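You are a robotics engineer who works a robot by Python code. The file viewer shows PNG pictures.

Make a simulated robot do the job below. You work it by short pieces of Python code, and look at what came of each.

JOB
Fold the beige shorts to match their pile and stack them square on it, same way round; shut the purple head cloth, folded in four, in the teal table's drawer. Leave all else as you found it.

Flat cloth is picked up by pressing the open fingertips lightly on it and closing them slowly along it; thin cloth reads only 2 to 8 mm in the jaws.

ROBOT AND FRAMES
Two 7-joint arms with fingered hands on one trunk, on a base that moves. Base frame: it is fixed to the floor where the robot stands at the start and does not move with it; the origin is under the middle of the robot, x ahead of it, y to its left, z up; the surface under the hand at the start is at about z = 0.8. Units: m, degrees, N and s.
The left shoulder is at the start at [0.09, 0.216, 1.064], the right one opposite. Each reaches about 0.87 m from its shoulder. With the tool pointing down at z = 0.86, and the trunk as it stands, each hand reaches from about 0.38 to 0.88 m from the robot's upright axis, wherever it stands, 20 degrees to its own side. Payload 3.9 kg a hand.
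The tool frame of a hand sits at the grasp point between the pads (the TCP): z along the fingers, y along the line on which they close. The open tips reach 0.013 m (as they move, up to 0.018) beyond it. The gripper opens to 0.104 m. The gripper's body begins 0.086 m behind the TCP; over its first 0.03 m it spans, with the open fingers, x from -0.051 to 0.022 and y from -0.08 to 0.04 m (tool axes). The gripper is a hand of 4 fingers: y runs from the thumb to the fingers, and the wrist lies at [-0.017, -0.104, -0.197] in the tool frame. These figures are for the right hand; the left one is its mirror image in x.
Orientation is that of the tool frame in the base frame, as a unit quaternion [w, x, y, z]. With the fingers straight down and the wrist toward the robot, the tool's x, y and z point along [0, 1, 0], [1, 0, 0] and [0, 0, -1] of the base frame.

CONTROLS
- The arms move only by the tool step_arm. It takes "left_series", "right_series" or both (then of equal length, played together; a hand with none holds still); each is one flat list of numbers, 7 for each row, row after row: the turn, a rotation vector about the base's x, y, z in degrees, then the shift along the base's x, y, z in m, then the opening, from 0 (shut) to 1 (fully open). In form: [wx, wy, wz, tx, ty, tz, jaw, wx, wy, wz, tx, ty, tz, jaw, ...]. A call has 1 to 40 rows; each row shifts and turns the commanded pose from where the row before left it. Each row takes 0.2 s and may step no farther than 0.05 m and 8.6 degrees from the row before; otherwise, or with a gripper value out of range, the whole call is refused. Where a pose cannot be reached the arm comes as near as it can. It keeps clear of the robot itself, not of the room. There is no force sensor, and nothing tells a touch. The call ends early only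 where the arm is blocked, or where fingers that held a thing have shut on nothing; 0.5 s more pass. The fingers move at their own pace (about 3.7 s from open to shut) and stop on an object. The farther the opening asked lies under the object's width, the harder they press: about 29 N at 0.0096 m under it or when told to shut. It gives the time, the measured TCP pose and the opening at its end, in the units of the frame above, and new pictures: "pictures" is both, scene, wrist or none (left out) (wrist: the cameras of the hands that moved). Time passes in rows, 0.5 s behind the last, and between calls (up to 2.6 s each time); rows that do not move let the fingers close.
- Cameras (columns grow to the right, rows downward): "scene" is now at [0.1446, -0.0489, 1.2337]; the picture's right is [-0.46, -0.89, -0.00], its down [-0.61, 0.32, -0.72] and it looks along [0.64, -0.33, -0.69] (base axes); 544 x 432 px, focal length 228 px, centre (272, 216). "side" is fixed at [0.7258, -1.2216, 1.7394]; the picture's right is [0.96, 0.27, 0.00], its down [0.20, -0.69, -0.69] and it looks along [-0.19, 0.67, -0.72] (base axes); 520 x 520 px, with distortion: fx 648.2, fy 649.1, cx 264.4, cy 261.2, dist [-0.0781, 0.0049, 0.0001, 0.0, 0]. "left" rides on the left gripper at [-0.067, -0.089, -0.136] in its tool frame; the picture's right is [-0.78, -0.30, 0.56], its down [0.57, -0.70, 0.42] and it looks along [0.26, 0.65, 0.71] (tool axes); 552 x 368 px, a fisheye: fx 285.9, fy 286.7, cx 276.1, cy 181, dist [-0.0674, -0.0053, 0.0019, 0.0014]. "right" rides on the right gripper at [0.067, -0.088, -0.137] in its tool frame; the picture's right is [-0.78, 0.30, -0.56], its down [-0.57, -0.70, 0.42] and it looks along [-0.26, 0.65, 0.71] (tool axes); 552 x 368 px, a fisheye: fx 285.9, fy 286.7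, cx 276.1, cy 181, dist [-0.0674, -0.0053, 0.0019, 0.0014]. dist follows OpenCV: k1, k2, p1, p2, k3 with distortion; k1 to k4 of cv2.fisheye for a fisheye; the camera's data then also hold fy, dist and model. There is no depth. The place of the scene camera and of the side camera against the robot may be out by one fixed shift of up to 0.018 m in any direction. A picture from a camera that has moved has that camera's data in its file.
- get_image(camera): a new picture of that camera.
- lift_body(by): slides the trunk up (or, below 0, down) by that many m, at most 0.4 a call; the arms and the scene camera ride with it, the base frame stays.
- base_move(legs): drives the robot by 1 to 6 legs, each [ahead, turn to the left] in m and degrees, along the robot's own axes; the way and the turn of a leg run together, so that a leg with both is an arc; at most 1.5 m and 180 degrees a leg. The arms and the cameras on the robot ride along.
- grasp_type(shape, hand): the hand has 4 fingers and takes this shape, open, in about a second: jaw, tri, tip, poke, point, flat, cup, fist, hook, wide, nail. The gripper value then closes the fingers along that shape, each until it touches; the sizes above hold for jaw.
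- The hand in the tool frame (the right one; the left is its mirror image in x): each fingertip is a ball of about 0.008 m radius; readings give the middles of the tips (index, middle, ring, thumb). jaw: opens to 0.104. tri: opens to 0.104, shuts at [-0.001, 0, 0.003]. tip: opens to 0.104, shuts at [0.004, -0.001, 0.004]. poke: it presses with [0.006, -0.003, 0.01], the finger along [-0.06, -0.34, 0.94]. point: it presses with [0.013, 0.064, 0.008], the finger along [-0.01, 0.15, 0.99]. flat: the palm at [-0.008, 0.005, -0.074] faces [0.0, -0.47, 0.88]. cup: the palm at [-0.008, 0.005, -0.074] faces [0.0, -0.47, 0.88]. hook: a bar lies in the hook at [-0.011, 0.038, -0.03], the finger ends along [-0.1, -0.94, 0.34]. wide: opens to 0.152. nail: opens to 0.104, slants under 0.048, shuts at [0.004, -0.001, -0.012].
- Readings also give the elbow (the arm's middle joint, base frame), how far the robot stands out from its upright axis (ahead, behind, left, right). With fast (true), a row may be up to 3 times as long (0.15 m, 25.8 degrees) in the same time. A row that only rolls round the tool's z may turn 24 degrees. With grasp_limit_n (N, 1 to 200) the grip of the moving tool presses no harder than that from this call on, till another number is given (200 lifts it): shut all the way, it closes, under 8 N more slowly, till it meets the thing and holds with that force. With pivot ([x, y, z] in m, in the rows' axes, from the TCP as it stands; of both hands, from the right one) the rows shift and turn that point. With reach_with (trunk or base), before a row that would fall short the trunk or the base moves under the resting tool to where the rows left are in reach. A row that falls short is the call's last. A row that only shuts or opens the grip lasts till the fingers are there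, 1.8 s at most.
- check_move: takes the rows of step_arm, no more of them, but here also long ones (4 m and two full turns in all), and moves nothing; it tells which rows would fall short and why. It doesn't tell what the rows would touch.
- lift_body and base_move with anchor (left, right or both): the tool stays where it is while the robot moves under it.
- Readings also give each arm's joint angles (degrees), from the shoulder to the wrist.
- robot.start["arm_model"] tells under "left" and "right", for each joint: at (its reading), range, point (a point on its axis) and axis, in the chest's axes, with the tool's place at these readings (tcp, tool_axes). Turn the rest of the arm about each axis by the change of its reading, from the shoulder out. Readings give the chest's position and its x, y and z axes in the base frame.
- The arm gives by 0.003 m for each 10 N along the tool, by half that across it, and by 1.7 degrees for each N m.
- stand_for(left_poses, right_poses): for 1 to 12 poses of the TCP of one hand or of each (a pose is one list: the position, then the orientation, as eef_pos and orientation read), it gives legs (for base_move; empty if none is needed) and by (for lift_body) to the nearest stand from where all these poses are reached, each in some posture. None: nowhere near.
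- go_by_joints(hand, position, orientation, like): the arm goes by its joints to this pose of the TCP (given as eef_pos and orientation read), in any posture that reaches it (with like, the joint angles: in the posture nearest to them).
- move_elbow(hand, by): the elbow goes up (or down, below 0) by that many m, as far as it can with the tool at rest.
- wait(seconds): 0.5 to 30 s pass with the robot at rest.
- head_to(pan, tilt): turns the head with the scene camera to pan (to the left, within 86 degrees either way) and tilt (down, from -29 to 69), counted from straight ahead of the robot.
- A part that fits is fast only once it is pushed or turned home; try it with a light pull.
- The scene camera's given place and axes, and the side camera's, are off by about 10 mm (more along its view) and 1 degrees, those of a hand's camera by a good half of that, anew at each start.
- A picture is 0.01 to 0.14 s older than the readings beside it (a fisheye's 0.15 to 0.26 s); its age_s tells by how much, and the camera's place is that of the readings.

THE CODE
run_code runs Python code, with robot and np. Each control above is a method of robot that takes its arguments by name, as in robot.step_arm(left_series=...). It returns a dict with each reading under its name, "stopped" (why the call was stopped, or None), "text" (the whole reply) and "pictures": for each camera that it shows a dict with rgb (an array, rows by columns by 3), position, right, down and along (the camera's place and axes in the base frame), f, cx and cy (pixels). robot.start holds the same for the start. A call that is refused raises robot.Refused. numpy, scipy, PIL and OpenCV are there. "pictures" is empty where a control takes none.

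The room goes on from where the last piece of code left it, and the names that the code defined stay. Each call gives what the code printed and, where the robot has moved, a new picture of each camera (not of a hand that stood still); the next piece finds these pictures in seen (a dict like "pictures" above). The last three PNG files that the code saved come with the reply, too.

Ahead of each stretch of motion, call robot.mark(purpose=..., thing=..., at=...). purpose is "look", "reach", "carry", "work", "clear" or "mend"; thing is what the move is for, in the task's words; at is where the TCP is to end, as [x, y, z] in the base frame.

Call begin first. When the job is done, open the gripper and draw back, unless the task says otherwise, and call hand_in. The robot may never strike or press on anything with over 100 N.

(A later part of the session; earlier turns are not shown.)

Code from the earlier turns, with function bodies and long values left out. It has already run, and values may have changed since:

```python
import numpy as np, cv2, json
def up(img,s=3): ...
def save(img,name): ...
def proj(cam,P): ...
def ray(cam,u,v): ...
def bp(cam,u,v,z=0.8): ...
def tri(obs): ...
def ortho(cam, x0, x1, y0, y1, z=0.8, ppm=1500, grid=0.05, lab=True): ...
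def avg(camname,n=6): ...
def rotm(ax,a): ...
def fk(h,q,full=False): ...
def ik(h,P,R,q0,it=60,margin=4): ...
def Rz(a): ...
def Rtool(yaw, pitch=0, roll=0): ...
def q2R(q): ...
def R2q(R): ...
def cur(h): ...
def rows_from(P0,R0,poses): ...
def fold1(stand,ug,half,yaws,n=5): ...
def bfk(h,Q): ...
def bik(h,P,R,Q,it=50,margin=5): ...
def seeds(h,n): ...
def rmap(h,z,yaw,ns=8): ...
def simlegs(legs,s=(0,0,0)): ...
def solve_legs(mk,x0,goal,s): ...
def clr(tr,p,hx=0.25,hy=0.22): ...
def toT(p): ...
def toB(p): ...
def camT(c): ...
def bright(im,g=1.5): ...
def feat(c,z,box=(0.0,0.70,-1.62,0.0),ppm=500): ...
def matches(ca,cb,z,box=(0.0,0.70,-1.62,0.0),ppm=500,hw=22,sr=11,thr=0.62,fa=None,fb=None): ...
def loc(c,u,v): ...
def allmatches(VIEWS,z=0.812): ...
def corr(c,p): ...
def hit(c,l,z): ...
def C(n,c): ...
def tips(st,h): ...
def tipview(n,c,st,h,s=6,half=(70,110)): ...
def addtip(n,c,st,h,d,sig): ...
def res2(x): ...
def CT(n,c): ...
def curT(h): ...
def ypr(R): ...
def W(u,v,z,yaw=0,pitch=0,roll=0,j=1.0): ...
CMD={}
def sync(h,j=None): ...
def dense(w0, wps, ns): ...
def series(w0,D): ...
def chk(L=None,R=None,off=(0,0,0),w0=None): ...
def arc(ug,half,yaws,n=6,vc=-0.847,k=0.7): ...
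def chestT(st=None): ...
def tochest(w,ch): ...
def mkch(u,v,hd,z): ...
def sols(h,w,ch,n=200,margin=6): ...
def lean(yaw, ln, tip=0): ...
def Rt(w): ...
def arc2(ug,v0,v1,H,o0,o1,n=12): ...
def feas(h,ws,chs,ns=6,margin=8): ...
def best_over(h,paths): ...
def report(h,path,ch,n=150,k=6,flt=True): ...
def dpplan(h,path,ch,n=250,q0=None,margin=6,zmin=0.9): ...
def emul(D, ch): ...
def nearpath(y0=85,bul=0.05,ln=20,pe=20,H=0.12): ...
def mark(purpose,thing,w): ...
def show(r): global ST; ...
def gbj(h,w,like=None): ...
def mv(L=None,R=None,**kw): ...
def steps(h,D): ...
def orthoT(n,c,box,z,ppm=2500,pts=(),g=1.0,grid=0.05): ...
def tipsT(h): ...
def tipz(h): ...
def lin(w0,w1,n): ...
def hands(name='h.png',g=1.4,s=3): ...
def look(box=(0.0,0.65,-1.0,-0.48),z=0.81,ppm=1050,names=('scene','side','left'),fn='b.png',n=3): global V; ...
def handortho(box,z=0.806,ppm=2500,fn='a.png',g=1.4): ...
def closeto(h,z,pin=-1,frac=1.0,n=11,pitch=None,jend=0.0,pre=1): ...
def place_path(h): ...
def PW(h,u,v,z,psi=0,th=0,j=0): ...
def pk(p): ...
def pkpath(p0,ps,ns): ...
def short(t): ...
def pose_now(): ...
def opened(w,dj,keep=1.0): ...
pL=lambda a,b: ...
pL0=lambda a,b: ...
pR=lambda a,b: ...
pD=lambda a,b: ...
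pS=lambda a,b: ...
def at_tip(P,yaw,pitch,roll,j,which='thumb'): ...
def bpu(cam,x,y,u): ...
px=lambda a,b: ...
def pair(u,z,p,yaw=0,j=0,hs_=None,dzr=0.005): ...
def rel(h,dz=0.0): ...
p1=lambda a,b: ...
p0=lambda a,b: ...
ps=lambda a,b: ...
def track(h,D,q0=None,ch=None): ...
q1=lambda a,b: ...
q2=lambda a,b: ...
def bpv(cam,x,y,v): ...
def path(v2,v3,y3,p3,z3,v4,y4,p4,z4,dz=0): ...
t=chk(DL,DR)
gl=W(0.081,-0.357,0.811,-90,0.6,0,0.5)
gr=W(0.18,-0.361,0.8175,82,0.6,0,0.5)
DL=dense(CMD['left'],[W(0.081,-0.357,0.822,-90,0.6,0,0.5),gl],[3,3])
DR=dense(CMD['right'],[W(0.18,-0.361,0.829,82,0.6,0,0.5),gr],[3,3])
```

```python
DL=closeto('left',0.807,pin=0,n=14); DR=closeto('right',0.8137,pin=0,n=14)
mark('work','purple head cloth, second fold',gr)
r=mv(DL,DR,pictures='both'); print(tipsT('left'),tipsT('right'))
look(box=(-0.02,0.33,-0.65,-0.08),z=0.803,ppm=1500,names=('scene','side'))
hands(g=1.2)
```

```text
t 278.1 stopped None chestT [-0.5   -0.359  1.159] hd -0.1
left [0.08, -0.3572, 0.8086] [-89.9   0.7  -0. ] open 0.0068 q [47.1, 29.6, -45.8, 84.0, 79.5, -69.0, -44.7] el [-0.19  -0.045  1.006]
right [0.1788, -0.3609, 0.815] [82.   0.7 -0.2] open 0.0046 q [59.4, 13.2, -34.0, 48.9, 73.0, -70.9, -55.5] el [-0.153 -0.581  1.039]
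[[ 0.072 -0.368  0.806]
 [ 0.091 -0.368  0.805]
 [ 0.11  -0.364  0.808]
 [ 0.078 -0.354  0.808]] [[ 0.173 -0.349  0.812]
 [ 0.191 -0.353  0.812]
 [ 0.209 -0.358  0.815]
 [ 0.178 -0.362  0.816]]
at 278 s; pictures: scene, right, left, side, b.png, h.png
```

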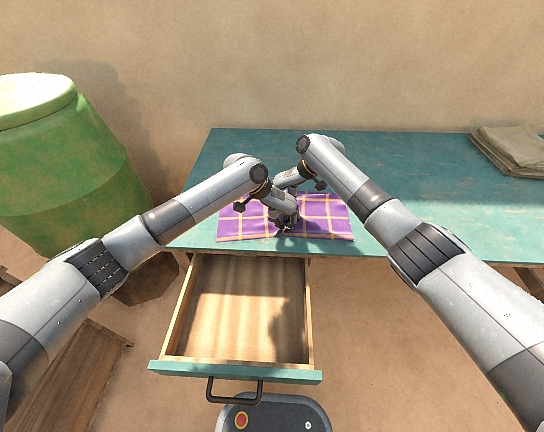

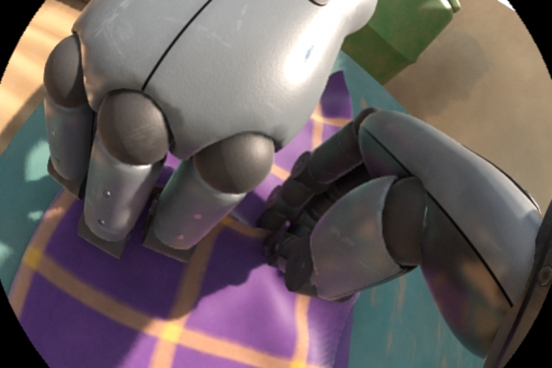

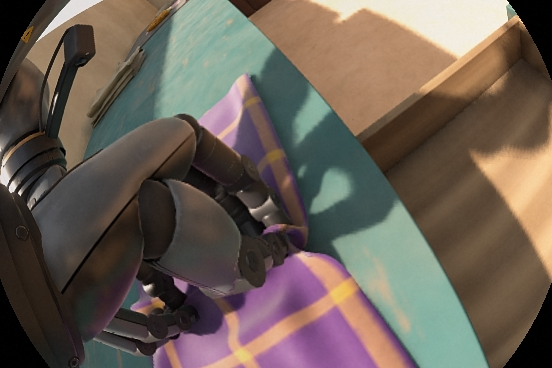

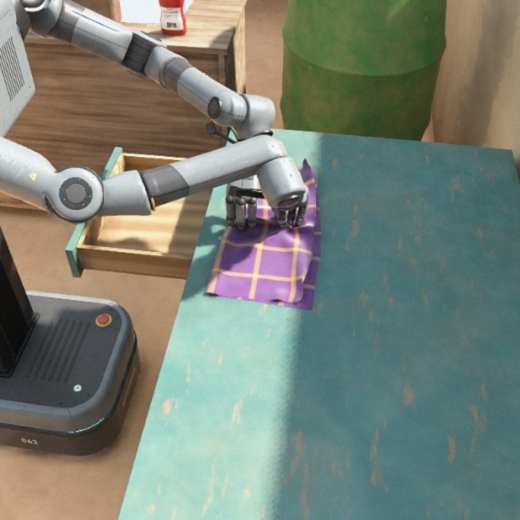

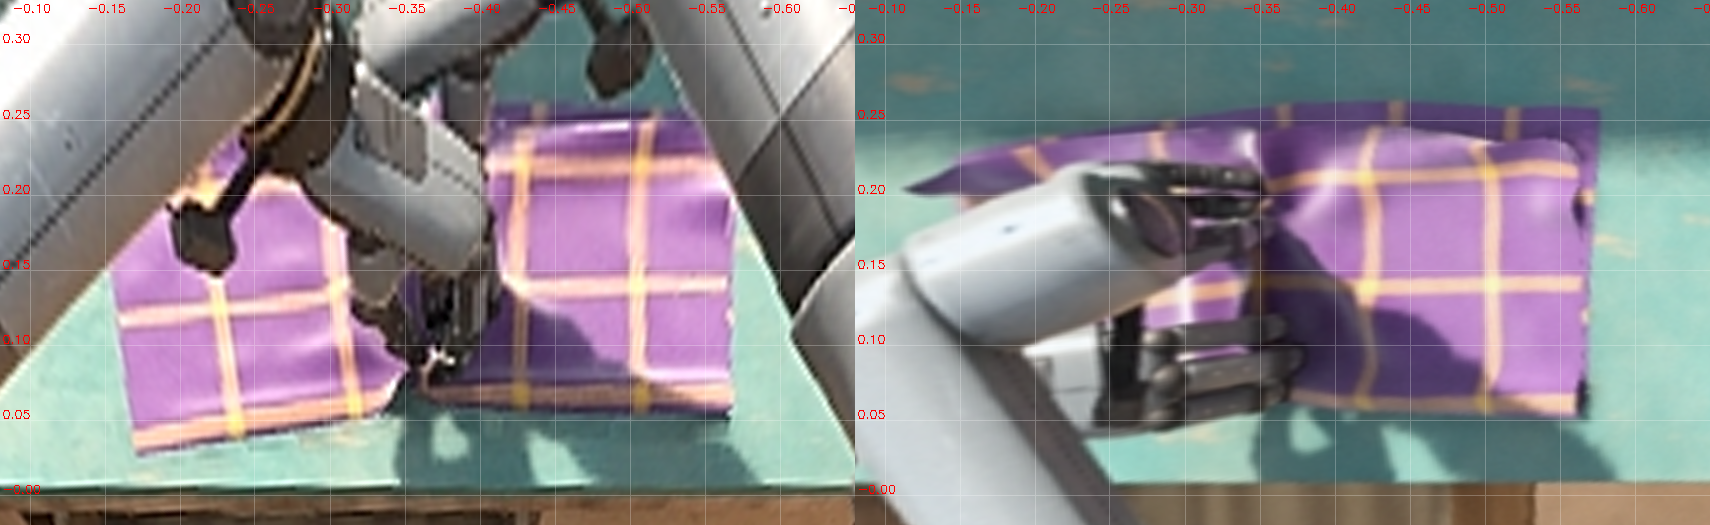

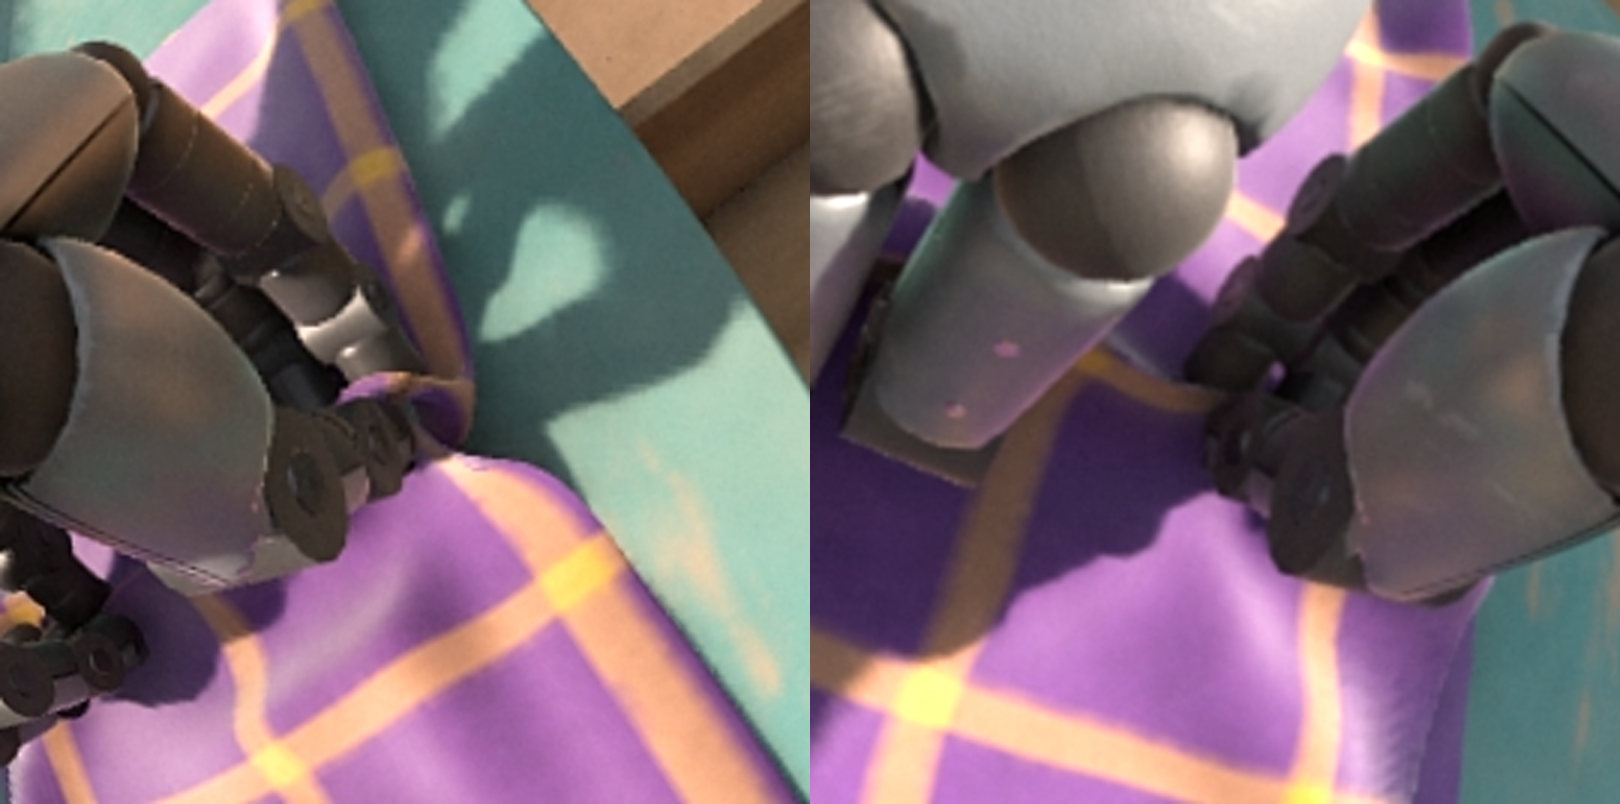

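```python
w0=CMD['right'].copy(); w1=w0.copy(); w1[2]=0.818; w1[6]=0.3; w2=w0.copy(); w2[2]=0.862; w2[6]=0.5; w2[0]=0.19
DR=np.vstack([lin(w0,w1,6),dense(w1,[w2],[5])]); print(short(chk(None,DR)))
mark('mend','purple head cloth, lower layer at the far hem',W(0.258,-0.363,0.815))
r=mv(None,DR,pictures='none')
r=show(robot.base_move(legs=[[0.07,0]],anchor='left')); sync('right'); print(CMD,curT('left')[0])
V={k:avg(k,4) for k in ('left','right','side','scene')}
box=(0.15,0.32,-0.52,-0.22); P=np.vstack([tipsT('left'),tipsT('right')])
save(np.hstack([orthoT(k,V[k],box,0.803 if k=='side' else 0.805,ppm=3000,pts=P) for k in ('right','side')]),'b.png')
```

```text
every row is in reach
t 281.5 stopped None chestT [-0.5   -0.359  1.159] hd -0.1
left [0.0797, -0.3575, 0.8089] [-89.9   0.8  -0.1] open 0.0051 q [47.1, 29.6, -45.8, 84.1, 79.5, -69.0, -44.6] el [-0.19  -0.045  1.006]
right [0.1892, -0.361, 0.8629] [81.9  0.7 -0.2] open 0.0507 q [63.1, 14.3, -32.4, 49.8, 73.5, -74.7, -53.0] el [-0.143 -0.582  1.058]
t 283.4 stopped None chestT [-0.43  -0.359  1.159] hd -0.1
left [0.0796, -0.3577, 0.809] [-90.    0.8  -0.1] open 0.0051 q [38.3, 36.1, -46.6, 103.1, 74.2, -67.9, -35.1] el [-0.157 -0.006  0.987]
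right [0.2591, -0.3612, 0.8616] [82.   0.7 -0.1] open 0.0509 q [63.1, 14.3, -32.4, 49.7, 73.6, -74.7, -53.1] el [-0.074 -0.581  1.058]
{'left': array([  0.081,  -0.357,   0.807, -90.   ,   0.6  ,   0.   ,   0.   ]), 'right': array([ 0.259, -0.361,  0.862, 81.999,  0.688, -0.115,  0.5  ])} [ 0.08  -0.358  0.809]
at 284 s; pictures: scene, right, side, b.png
```

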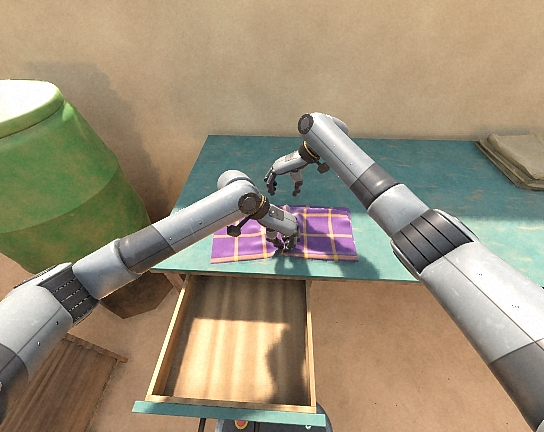

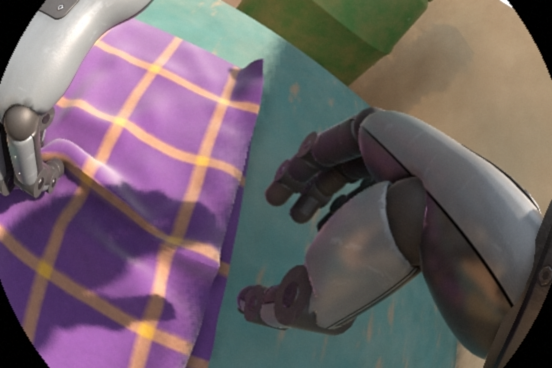

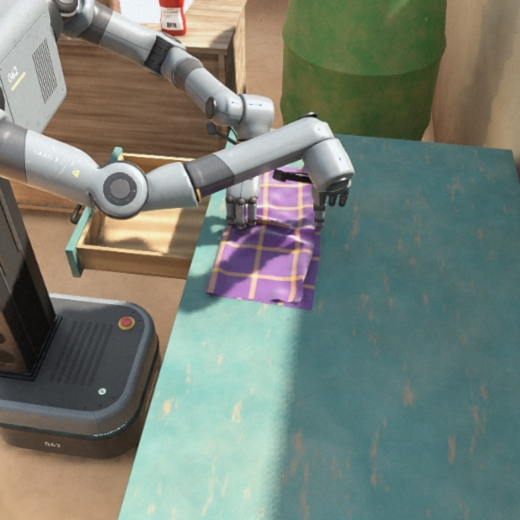

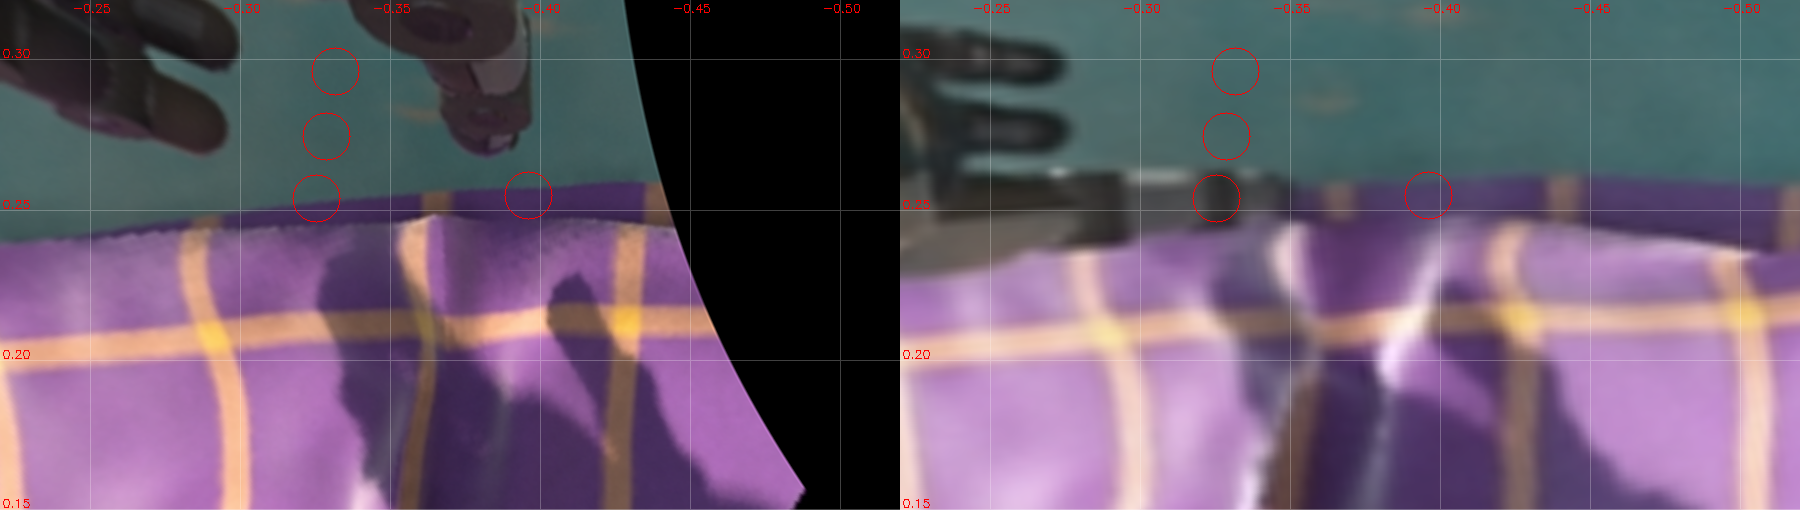

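```python
gr=W(0.2505,-0.3645,0.8145,87,1.4,-6,0.5)
a1=gr.copy(); a1[0]+=0.011; a1[2]=0.828; a1[3]=86
a2=gr.copy(); a2[0]+=0.009; a2[2]=0.821
a3=gr.copy(); a3[2]=0.8195
DR=dense(CMD['right'],[a1,a2,a3,gr],[4,2,3,2]); t=short(chk(None,DR)); print(t)
if 'every row' in t:
    r=mv(None,DR,pictures='wrist'); print(tipsT('right'), curT('right')[0][2]-gr[2])
    V={k:avg(k,4) for k in ('right','side')}
    box=(0.15,0.32,-0.52,-0.22); P=np.vstack([tipsT('left'),tipsT('right')])
    save(np.hstack([orthoT(k,V[k],box,0.803 if k=='side' else 0.805,ppm=3000,pts=P,g=1.3) for k in ('right','side')]),'b.png')
    save(up(bright(V['right']['rgb'][150:368,170:370],1.6),5),'a.png')
```

```text
every row is in reach
t 286.1 stopped None chestT [-0.431 -0.358  1.159] hd -0.1
left [0.0793, -0.3573, 0.8094] [-90.    0.6  -0.2] open 0.0049 q [38.4, 36.0, -46.6, 103.0, 74.1, -68.0, -35.0] el [-0.157 -0.006  0.987]
right [0.2503, -0.3641, 0.8167] [86.9  1.5 -5.9] open 0.0509 q [56.4, 14.9, -33.6, 54.7, 71.7, -70.1, -60.6] el [-0.089 -0.593  1.027]
[[ 0.243 -0.329  0.812]
 [ 0.263 -0.33   0.814]
 [ 0.285 -0.332  0.82 ]
 [ 0.249 -0.399  0.813]] 0.0021999999999999797
at 286 s; pictures: scene, right, side, b.png, a.png
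```

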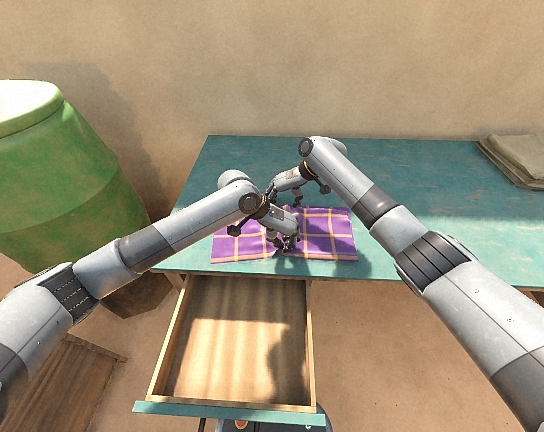

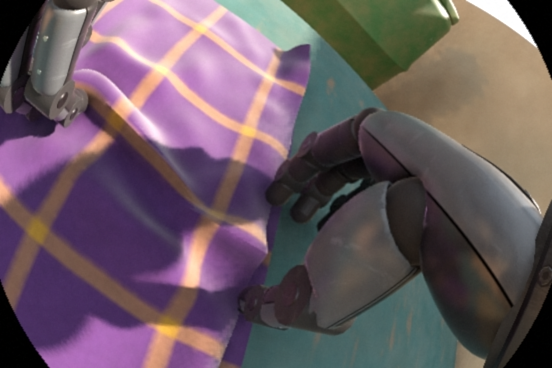

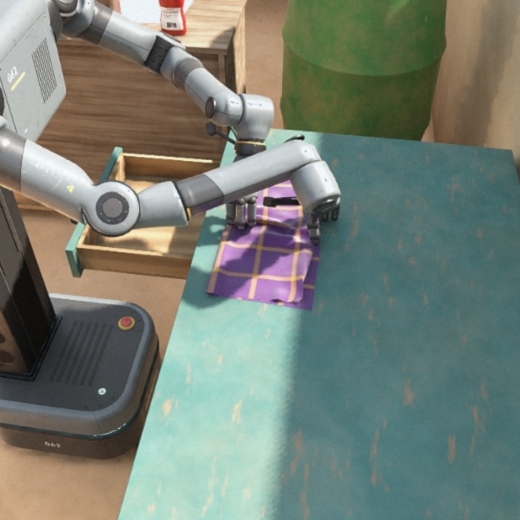

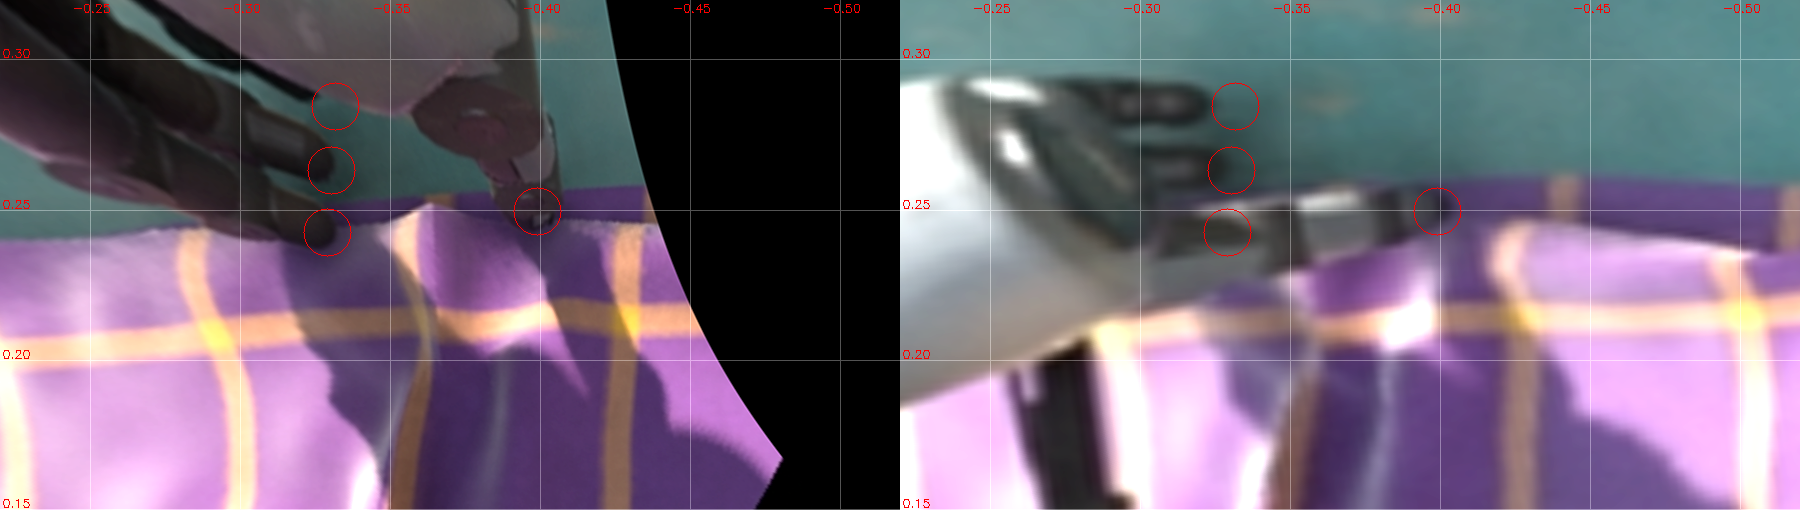

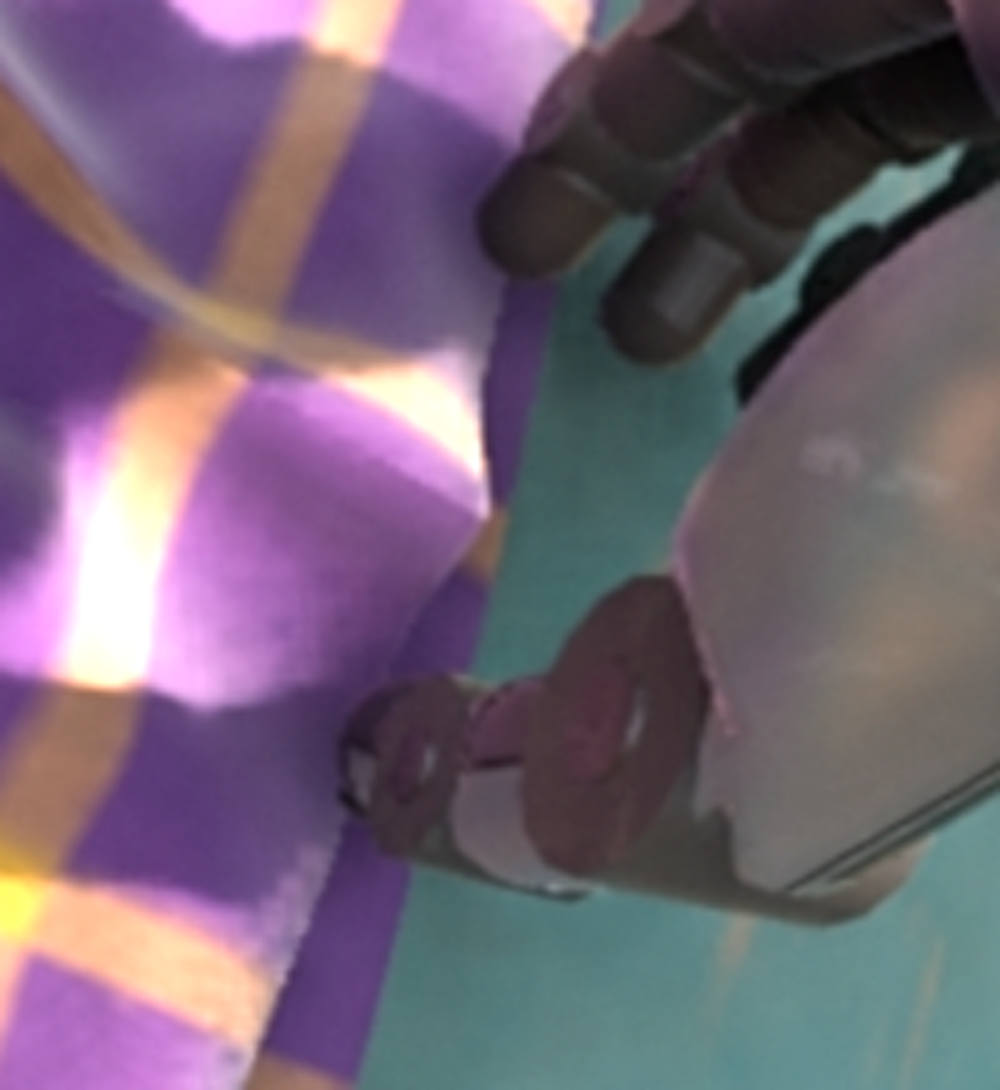

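```python
DR=closeto('right',0.8142,pin=0,n=7,jend=0.22)[:-1]
r=mv(None,DR,pictures='wrist'); print(tipsT('right'), curT('right')[0][2]-0.8142)
V={k:avg(k,4) for k in ('right','side')}
box=(0.15,0.32,-0.62,-0.22); P=np.vstack([tipsT('left'),tipsT('right')])
save(np.hstack([orthoT(k,V[k],box,0.803 if k=='side' else 0.805,ppm=2300,pts=P,g=1.3) for k in ('right','side')]),'b.png')
save(up(bright(V['right']['rgb'][150:368,170:370],1.6),5),'a.png')
```

```text
t 288.3 stopped None chestT [-0.431 -0.358  1.159] hd -0.1
left [0.0793, -0.3573, 0.8094] [-90.    0.6  -0.2] open 0.0049 q [38.4, 36.0, -46.6, 103.0, 74.1, -68.0, -35.0] el [-0.157 -0.006  0.987]
right [0.25, -0.364, 0.8151] [86.9  1.6 -5.9] open 0.0181 q [56.3, 14.8, -33.6, 54.5, 71.7, -70.0, -60.7] el [-0.091 -0.593  1.027]
[[ 0.243 -0.351  0.812]
 [ 0.262 -0.349  0.814]
 [ 0.282 -0.353  0.818]
 [ 0.248 -0.373  0.815]] 0.0009000000000000119
at 289 s; pictures: scene, right, side, b.png, a.png
```

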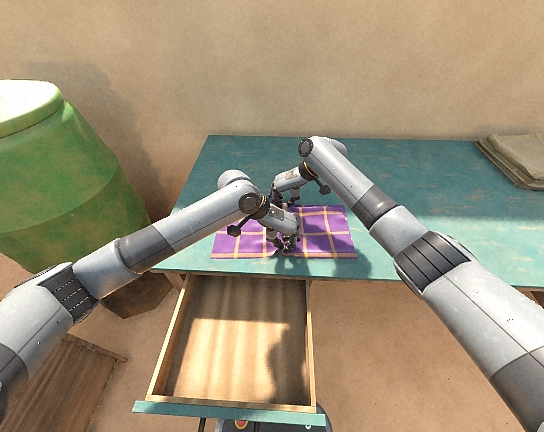

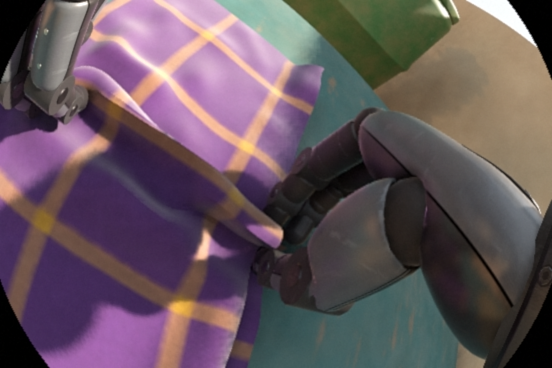

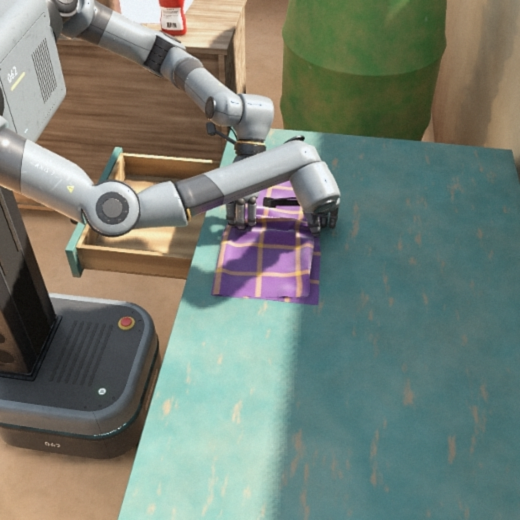

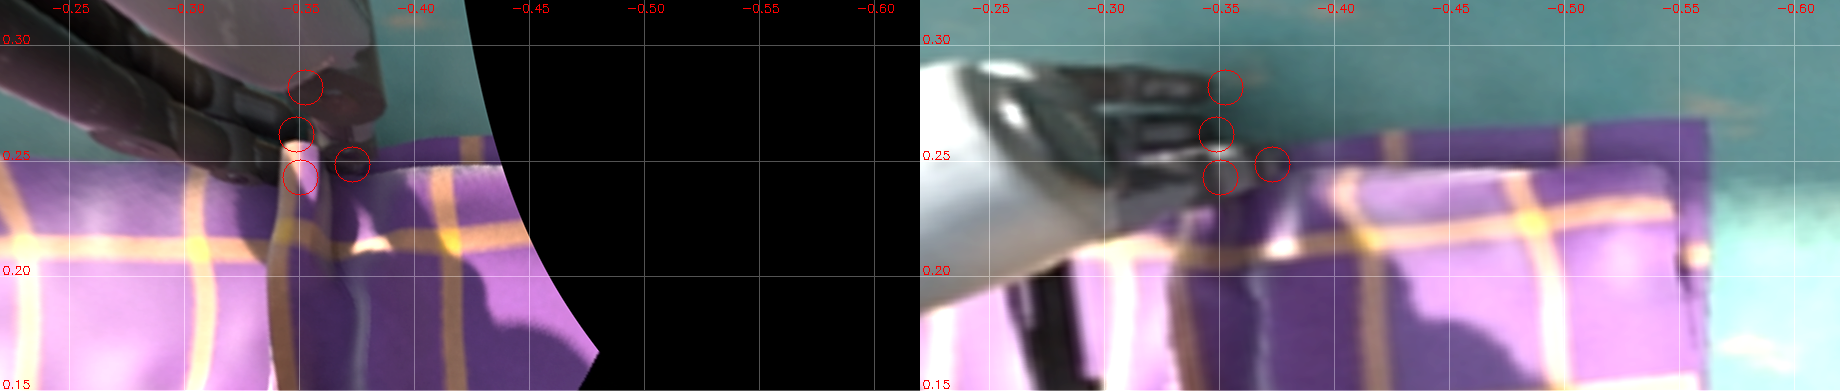

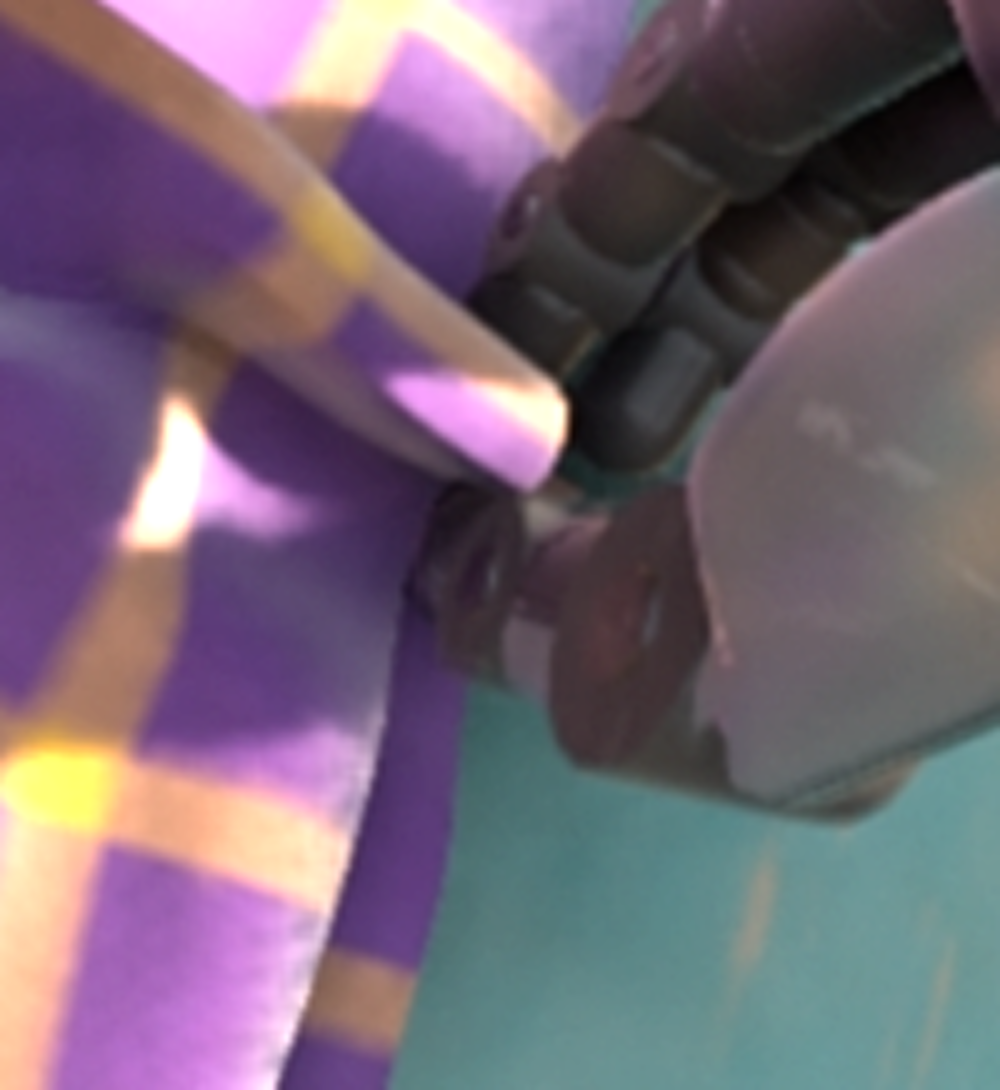

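```python
DR=closeto('right',0.8138,pin=0,n=6)
r=mv(None,DR,pictures='none'); print(tipsT('right'))
wl=CMD['left'].copy(); wr=CMD['right'].copy(); wl[2]+=0.075; wr[2]+=0.075; wr[0]-=0.002; wr[1]=-0.361; wl[1]=-0.359
DL=dense(CMD['left'],[wl],[7]); DR=dense(CMD['right'],[wr],[7]); print(short(chk(DL,DR)))
mark('work','purple head cloth, second fold',W(0.25,-0.36,1.05))
r=mv(DL,DR,pictures='both')
V={k:avg(k,4) for k in ('right','side','scene','left')}
save(np.hstack([up(V['scene']['rgb'][150:290,190:370],5),up(V['side']['rgb'][160:300,180:360],5)]),'a.png')
```

```text
t 290.9 stopped None chestT [-0.431 -0.358  1.159] hd -0.1
left [0.0792, -0.3573, 0.8094] [-90.    0.6  -0.2] open 0.0049 q [38.4, 36.0, -46.6, 103.0, 74.1, -68.0, -35.0] el [-0.157 -0.006  0.987]
right [0.25, -0.3639, 0.8156] [86.9  1.6 -5.9] open 0.0059 q [56.3, 14.8, -33.5, 54.5, 71.7, -70.0, -60.7] el [-0.091 -0.593  1.027]
[[ 0.243 -0.352  0.812]
 [ 0.261 -0.358  0.815]
 [ 0.281 -0.359  0.818]
 [ 0.25  -0.364  0.816]]
every row is in reach
t 292.9 stopped None chestT [-0.431 -0.358  1.159] hd -0.1
left [0.0786, -0.3588, 0.884] [-89.9   0.6  -0.2] open 0.0049 q [42.8, 38.2, -42.0, 108.8, 78.0, -74.2, -28.8] el [-0.141 -0.     1.01 ]
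right [0.2473, -0.3605, 0.8896] [86.9  1.6 -5.9] open 0.0011 q [58.3, 18.1, -31.3, 63.9, 71.5, -76.5, -52.8] el [-0.084 -0.607  1.041]
at 293 s; pictures: scene, right, left, side, a.png
```

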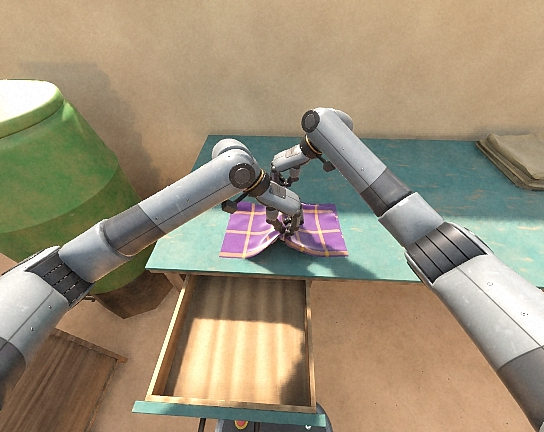

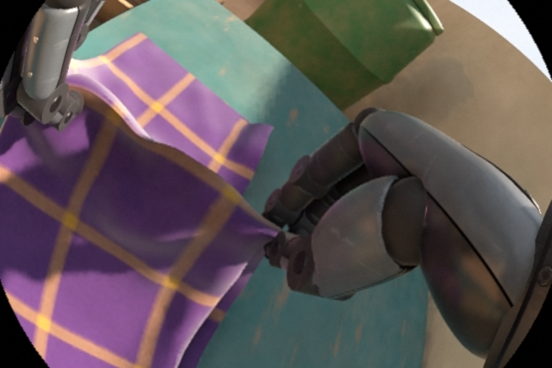

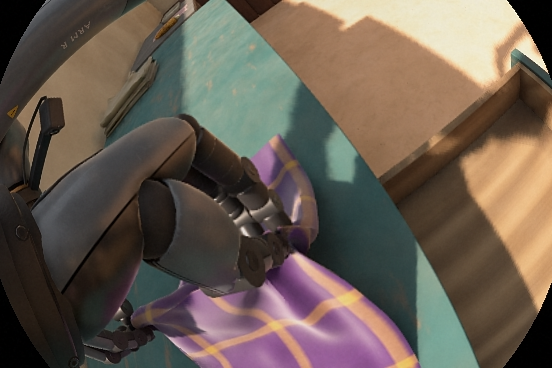

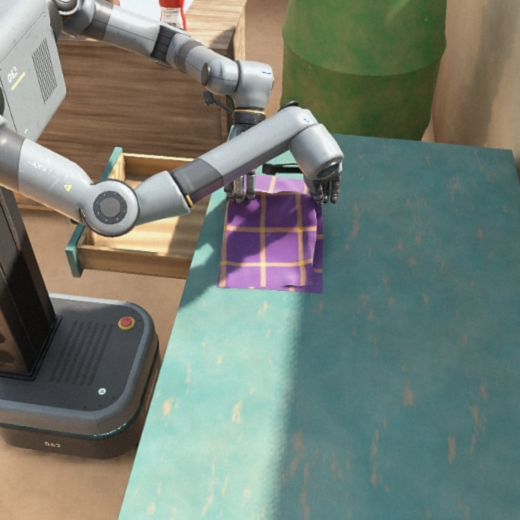

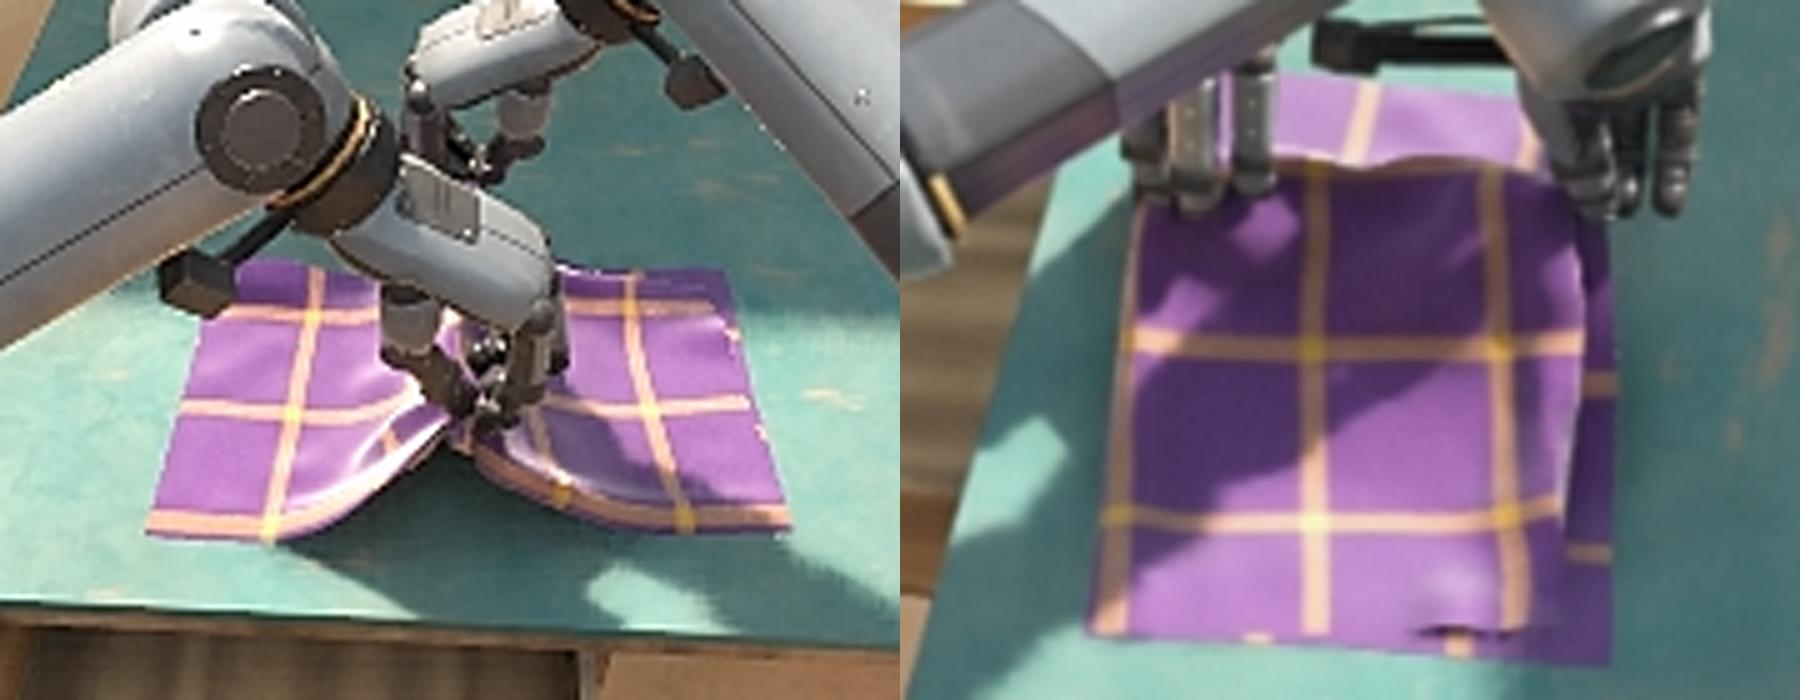

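```python
wl=CMD['left'].copy(); wr=CMD['right'].copy(); wl[2]=1.04; wr[2]=1.046; wl[1]=-0.365; wr[1]=-0.366
DL=dense(CMD['left'],[wl],[12]); DR=dense(CMD['right'],[wr],[12]); t=short(chk(DL,DR)); print(t)
if 'every row' in t:
    r=mv(DL,DR,pictures='both')
    V={k:avg(k,4) for k in ('right','side','scene','left')}
    save(np.hstack([up(V['scene']['rgb'][110:290,190:370],5),up(V['side']['rgb'][90:270,180:360],5)]),'a.png')
```

```text
every row is in reach
t 295.9 stopped None chestT [-0.431 -0.358  1.159] hd -0.1
left [0.0788, -0.3658, 1.0429] [-89.9   0.7  -0.2] open 0.0049 q [57.3, 38.7, -32.2, 110.1, 89.4, -86.7, -18.1] el [-0.098 -0.014  1.074]
right [0.2485, -0.3656, 1.0471] [86.8  1.7 -5.8] open 0.0 q [70.7, 21.5, -25.2, 66.1, 75.9, -89.1, -44.4] el [-0.059 -0.608  1.108]
at 298 s; pictures: scene, right, left, side, a.png
```

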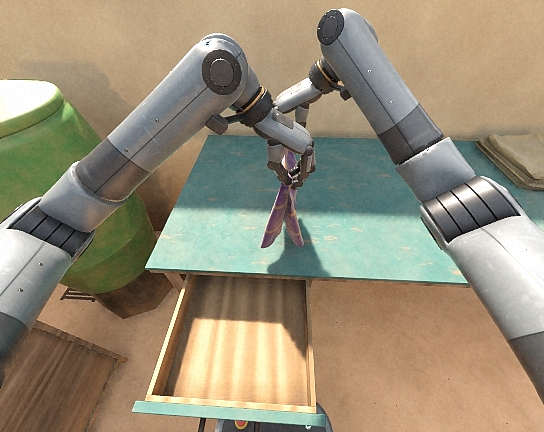

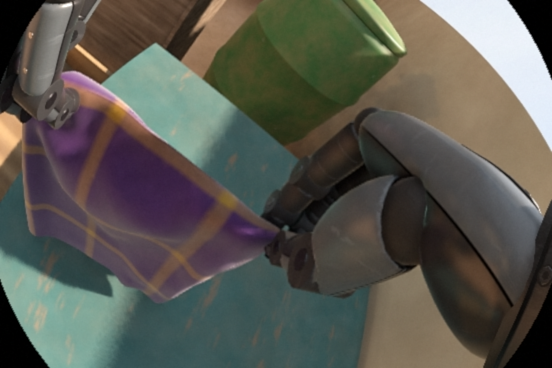

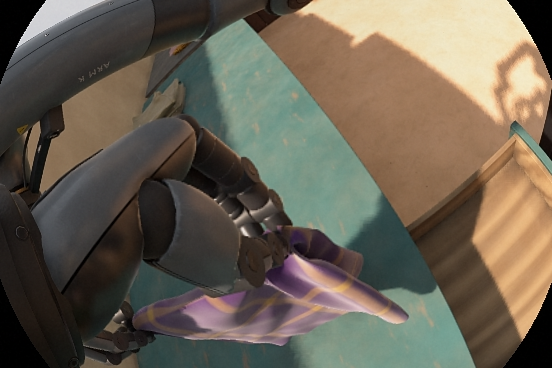

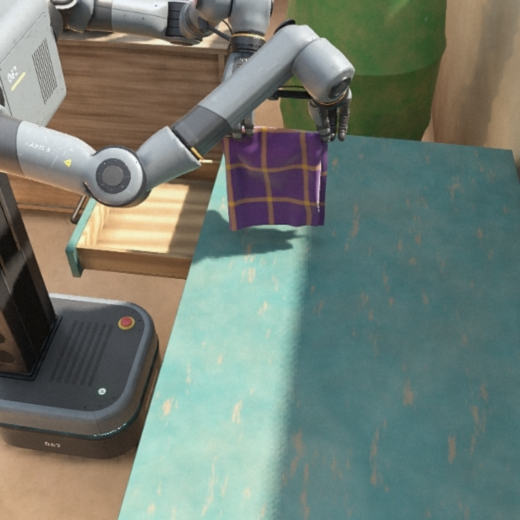

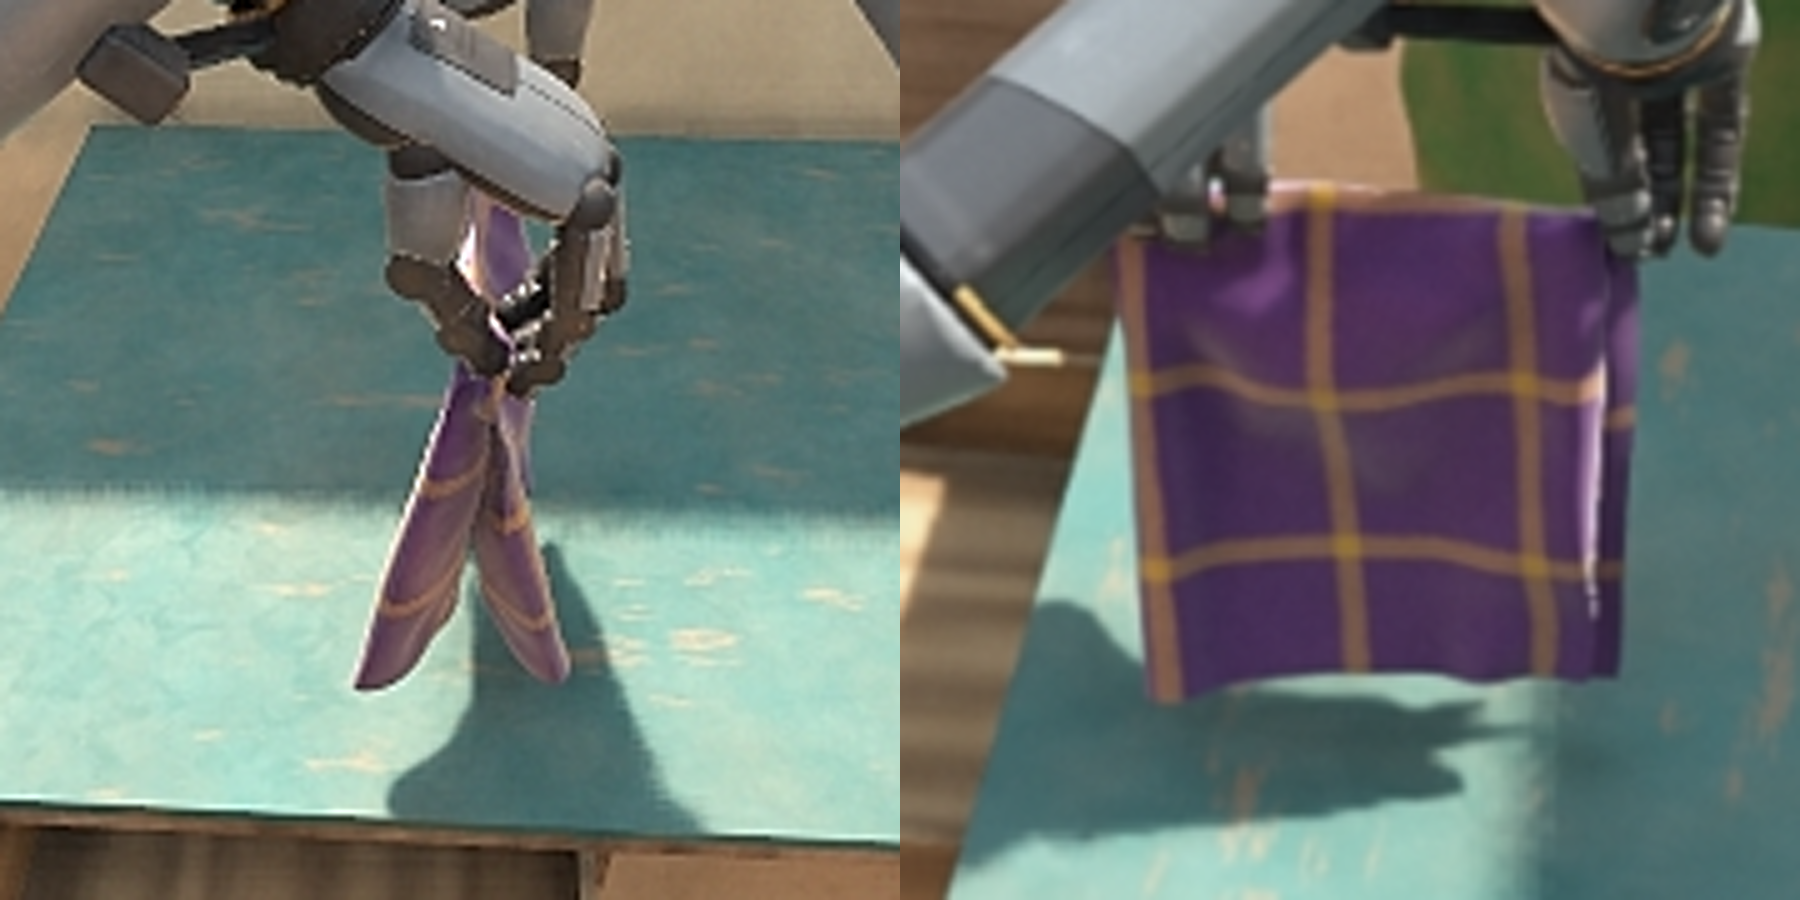

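```python
uL,uR=-0.214,-0.046
def two(u_off,v,z,yawR=85,rollR=-13,pL=0.6,pR=1.4): return W(uL+u_off,v,z,-90,pL,0,0),W(uR+u_off,v,z+0.006,yawR,pR,rollR,0)
def laypath(sL,sR):
    wps=[two(0.0,-0.475,0.99),two(0,-0.47,0.935),two(0,-0.40,0.915),two(0,-0.30,0.85),two(0,-0.21,0.775)]
    ns=[9,4,4,6,6]
    return dense(sL,[a for a,b in wps],ns),dense(sR,[b for a,b in wps],ns)
for back in (0.15,0.18,0.21):
    ch=mkch(-0.431-back,-0.358,-0.1,1.159)
    off=np.r_[-back,0,0,0,0,0,0]
    DL,DR=laypath(CMD['left']+off,CMD['right']+off)
    e=two(0,-0.165,0.72); DL=np.vstack([DL,lin(DL[-1],e[0],4)]); DR=np.vstack([DR,lin(DR[-1],e[1],4)])
    print(back,short(chk(emul(DL,ch),emul(DR,ch))))
    print(track('left',DL,ch=ch)[[8,12,16,22,-1]].round(0)); print(track('right',DR,ch=ch)[[8,12,16,22,-1]].round(0))
```

```text
0.15 every row is in reach
[[ 55.  30. -50. 129.  70. -79.   6.   0.]
 [ 49.  32. -55. 129.  64. -74.   3.   0.]
 [ 40.  44. -50. 137.  67. -72.  -4.   0.]
 [ 24.  61. -44. 139.  73. -62. -22.   0.]
 [  7.  71. -41. 124.  86. -49. -56.   0.]]
[[ 33.  39. -14. 120.  75. -91. -35.   0.]
 [ 28.  38. -17. 119.  70. -86. -39.   0.]
 [ 32.  32. -27. 117.  61. -82. -33.   0.]
 [ 34.  21. -41. 106.  48. -73. -30.   0.]
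 [ 40.   0. -55.  71.  39. -51. -30.   0.]]
0.18 every row is in reach
[[ 56.  30. -48. 124.  72. -79.   2.   0.]
 [ 50.  31. -53. 124.  66. -74.  -1.   0.]
 [ 42.  42. -49. 131.  70. -72.  -8.   0.]
 [ 26.  57. -42. 134.  76. -65. -25.   0.]
 [ 10.  66. -39. 119.  87. -54. -58.   0.]]
[[ 37.  38. -15. 113.  74. -90. -38.   0.]
 [ 32.  37. -19. 112.  70. -85. -41.   0.]
 [ 35.  31. -27. 110.  62. -81. -36.   0.]
 [ 38.  20. -40.  99.  51. -71. -33.   0.]
 [ 44.  -2. -53.  62.  44. -49. -35.   0.]]
0.21 every row is in reach
[[ 57.  29. -47. 118.  74. -79.  -2.   0.]
 [ 52.  30. -52. 118.  69. -74.  -6.   0.]
 [ 43.  41. -47. 125.  73. -73. -12.   0.]
 [ 29.  54. -42. 128.  78. -67. -28.   0.]
 [ 13.  62. -38. 113.  87. -58. -59.   0.]]
[[ 42.  37. -17. 106.  74. -89. -41.   0.]
 [ 37.  36. -20. 105.  71. -84. -44.   0.]
 [ 40.  29. -27. 103.  64. -80. -39.   0.]
 [ 42.  18. -39.  92.  54. -70. -36.   0.]
 [ 50.  -5. -50.  51.  50. -47. -41.   0.]]
at 301 s; pictures: scene, side
```

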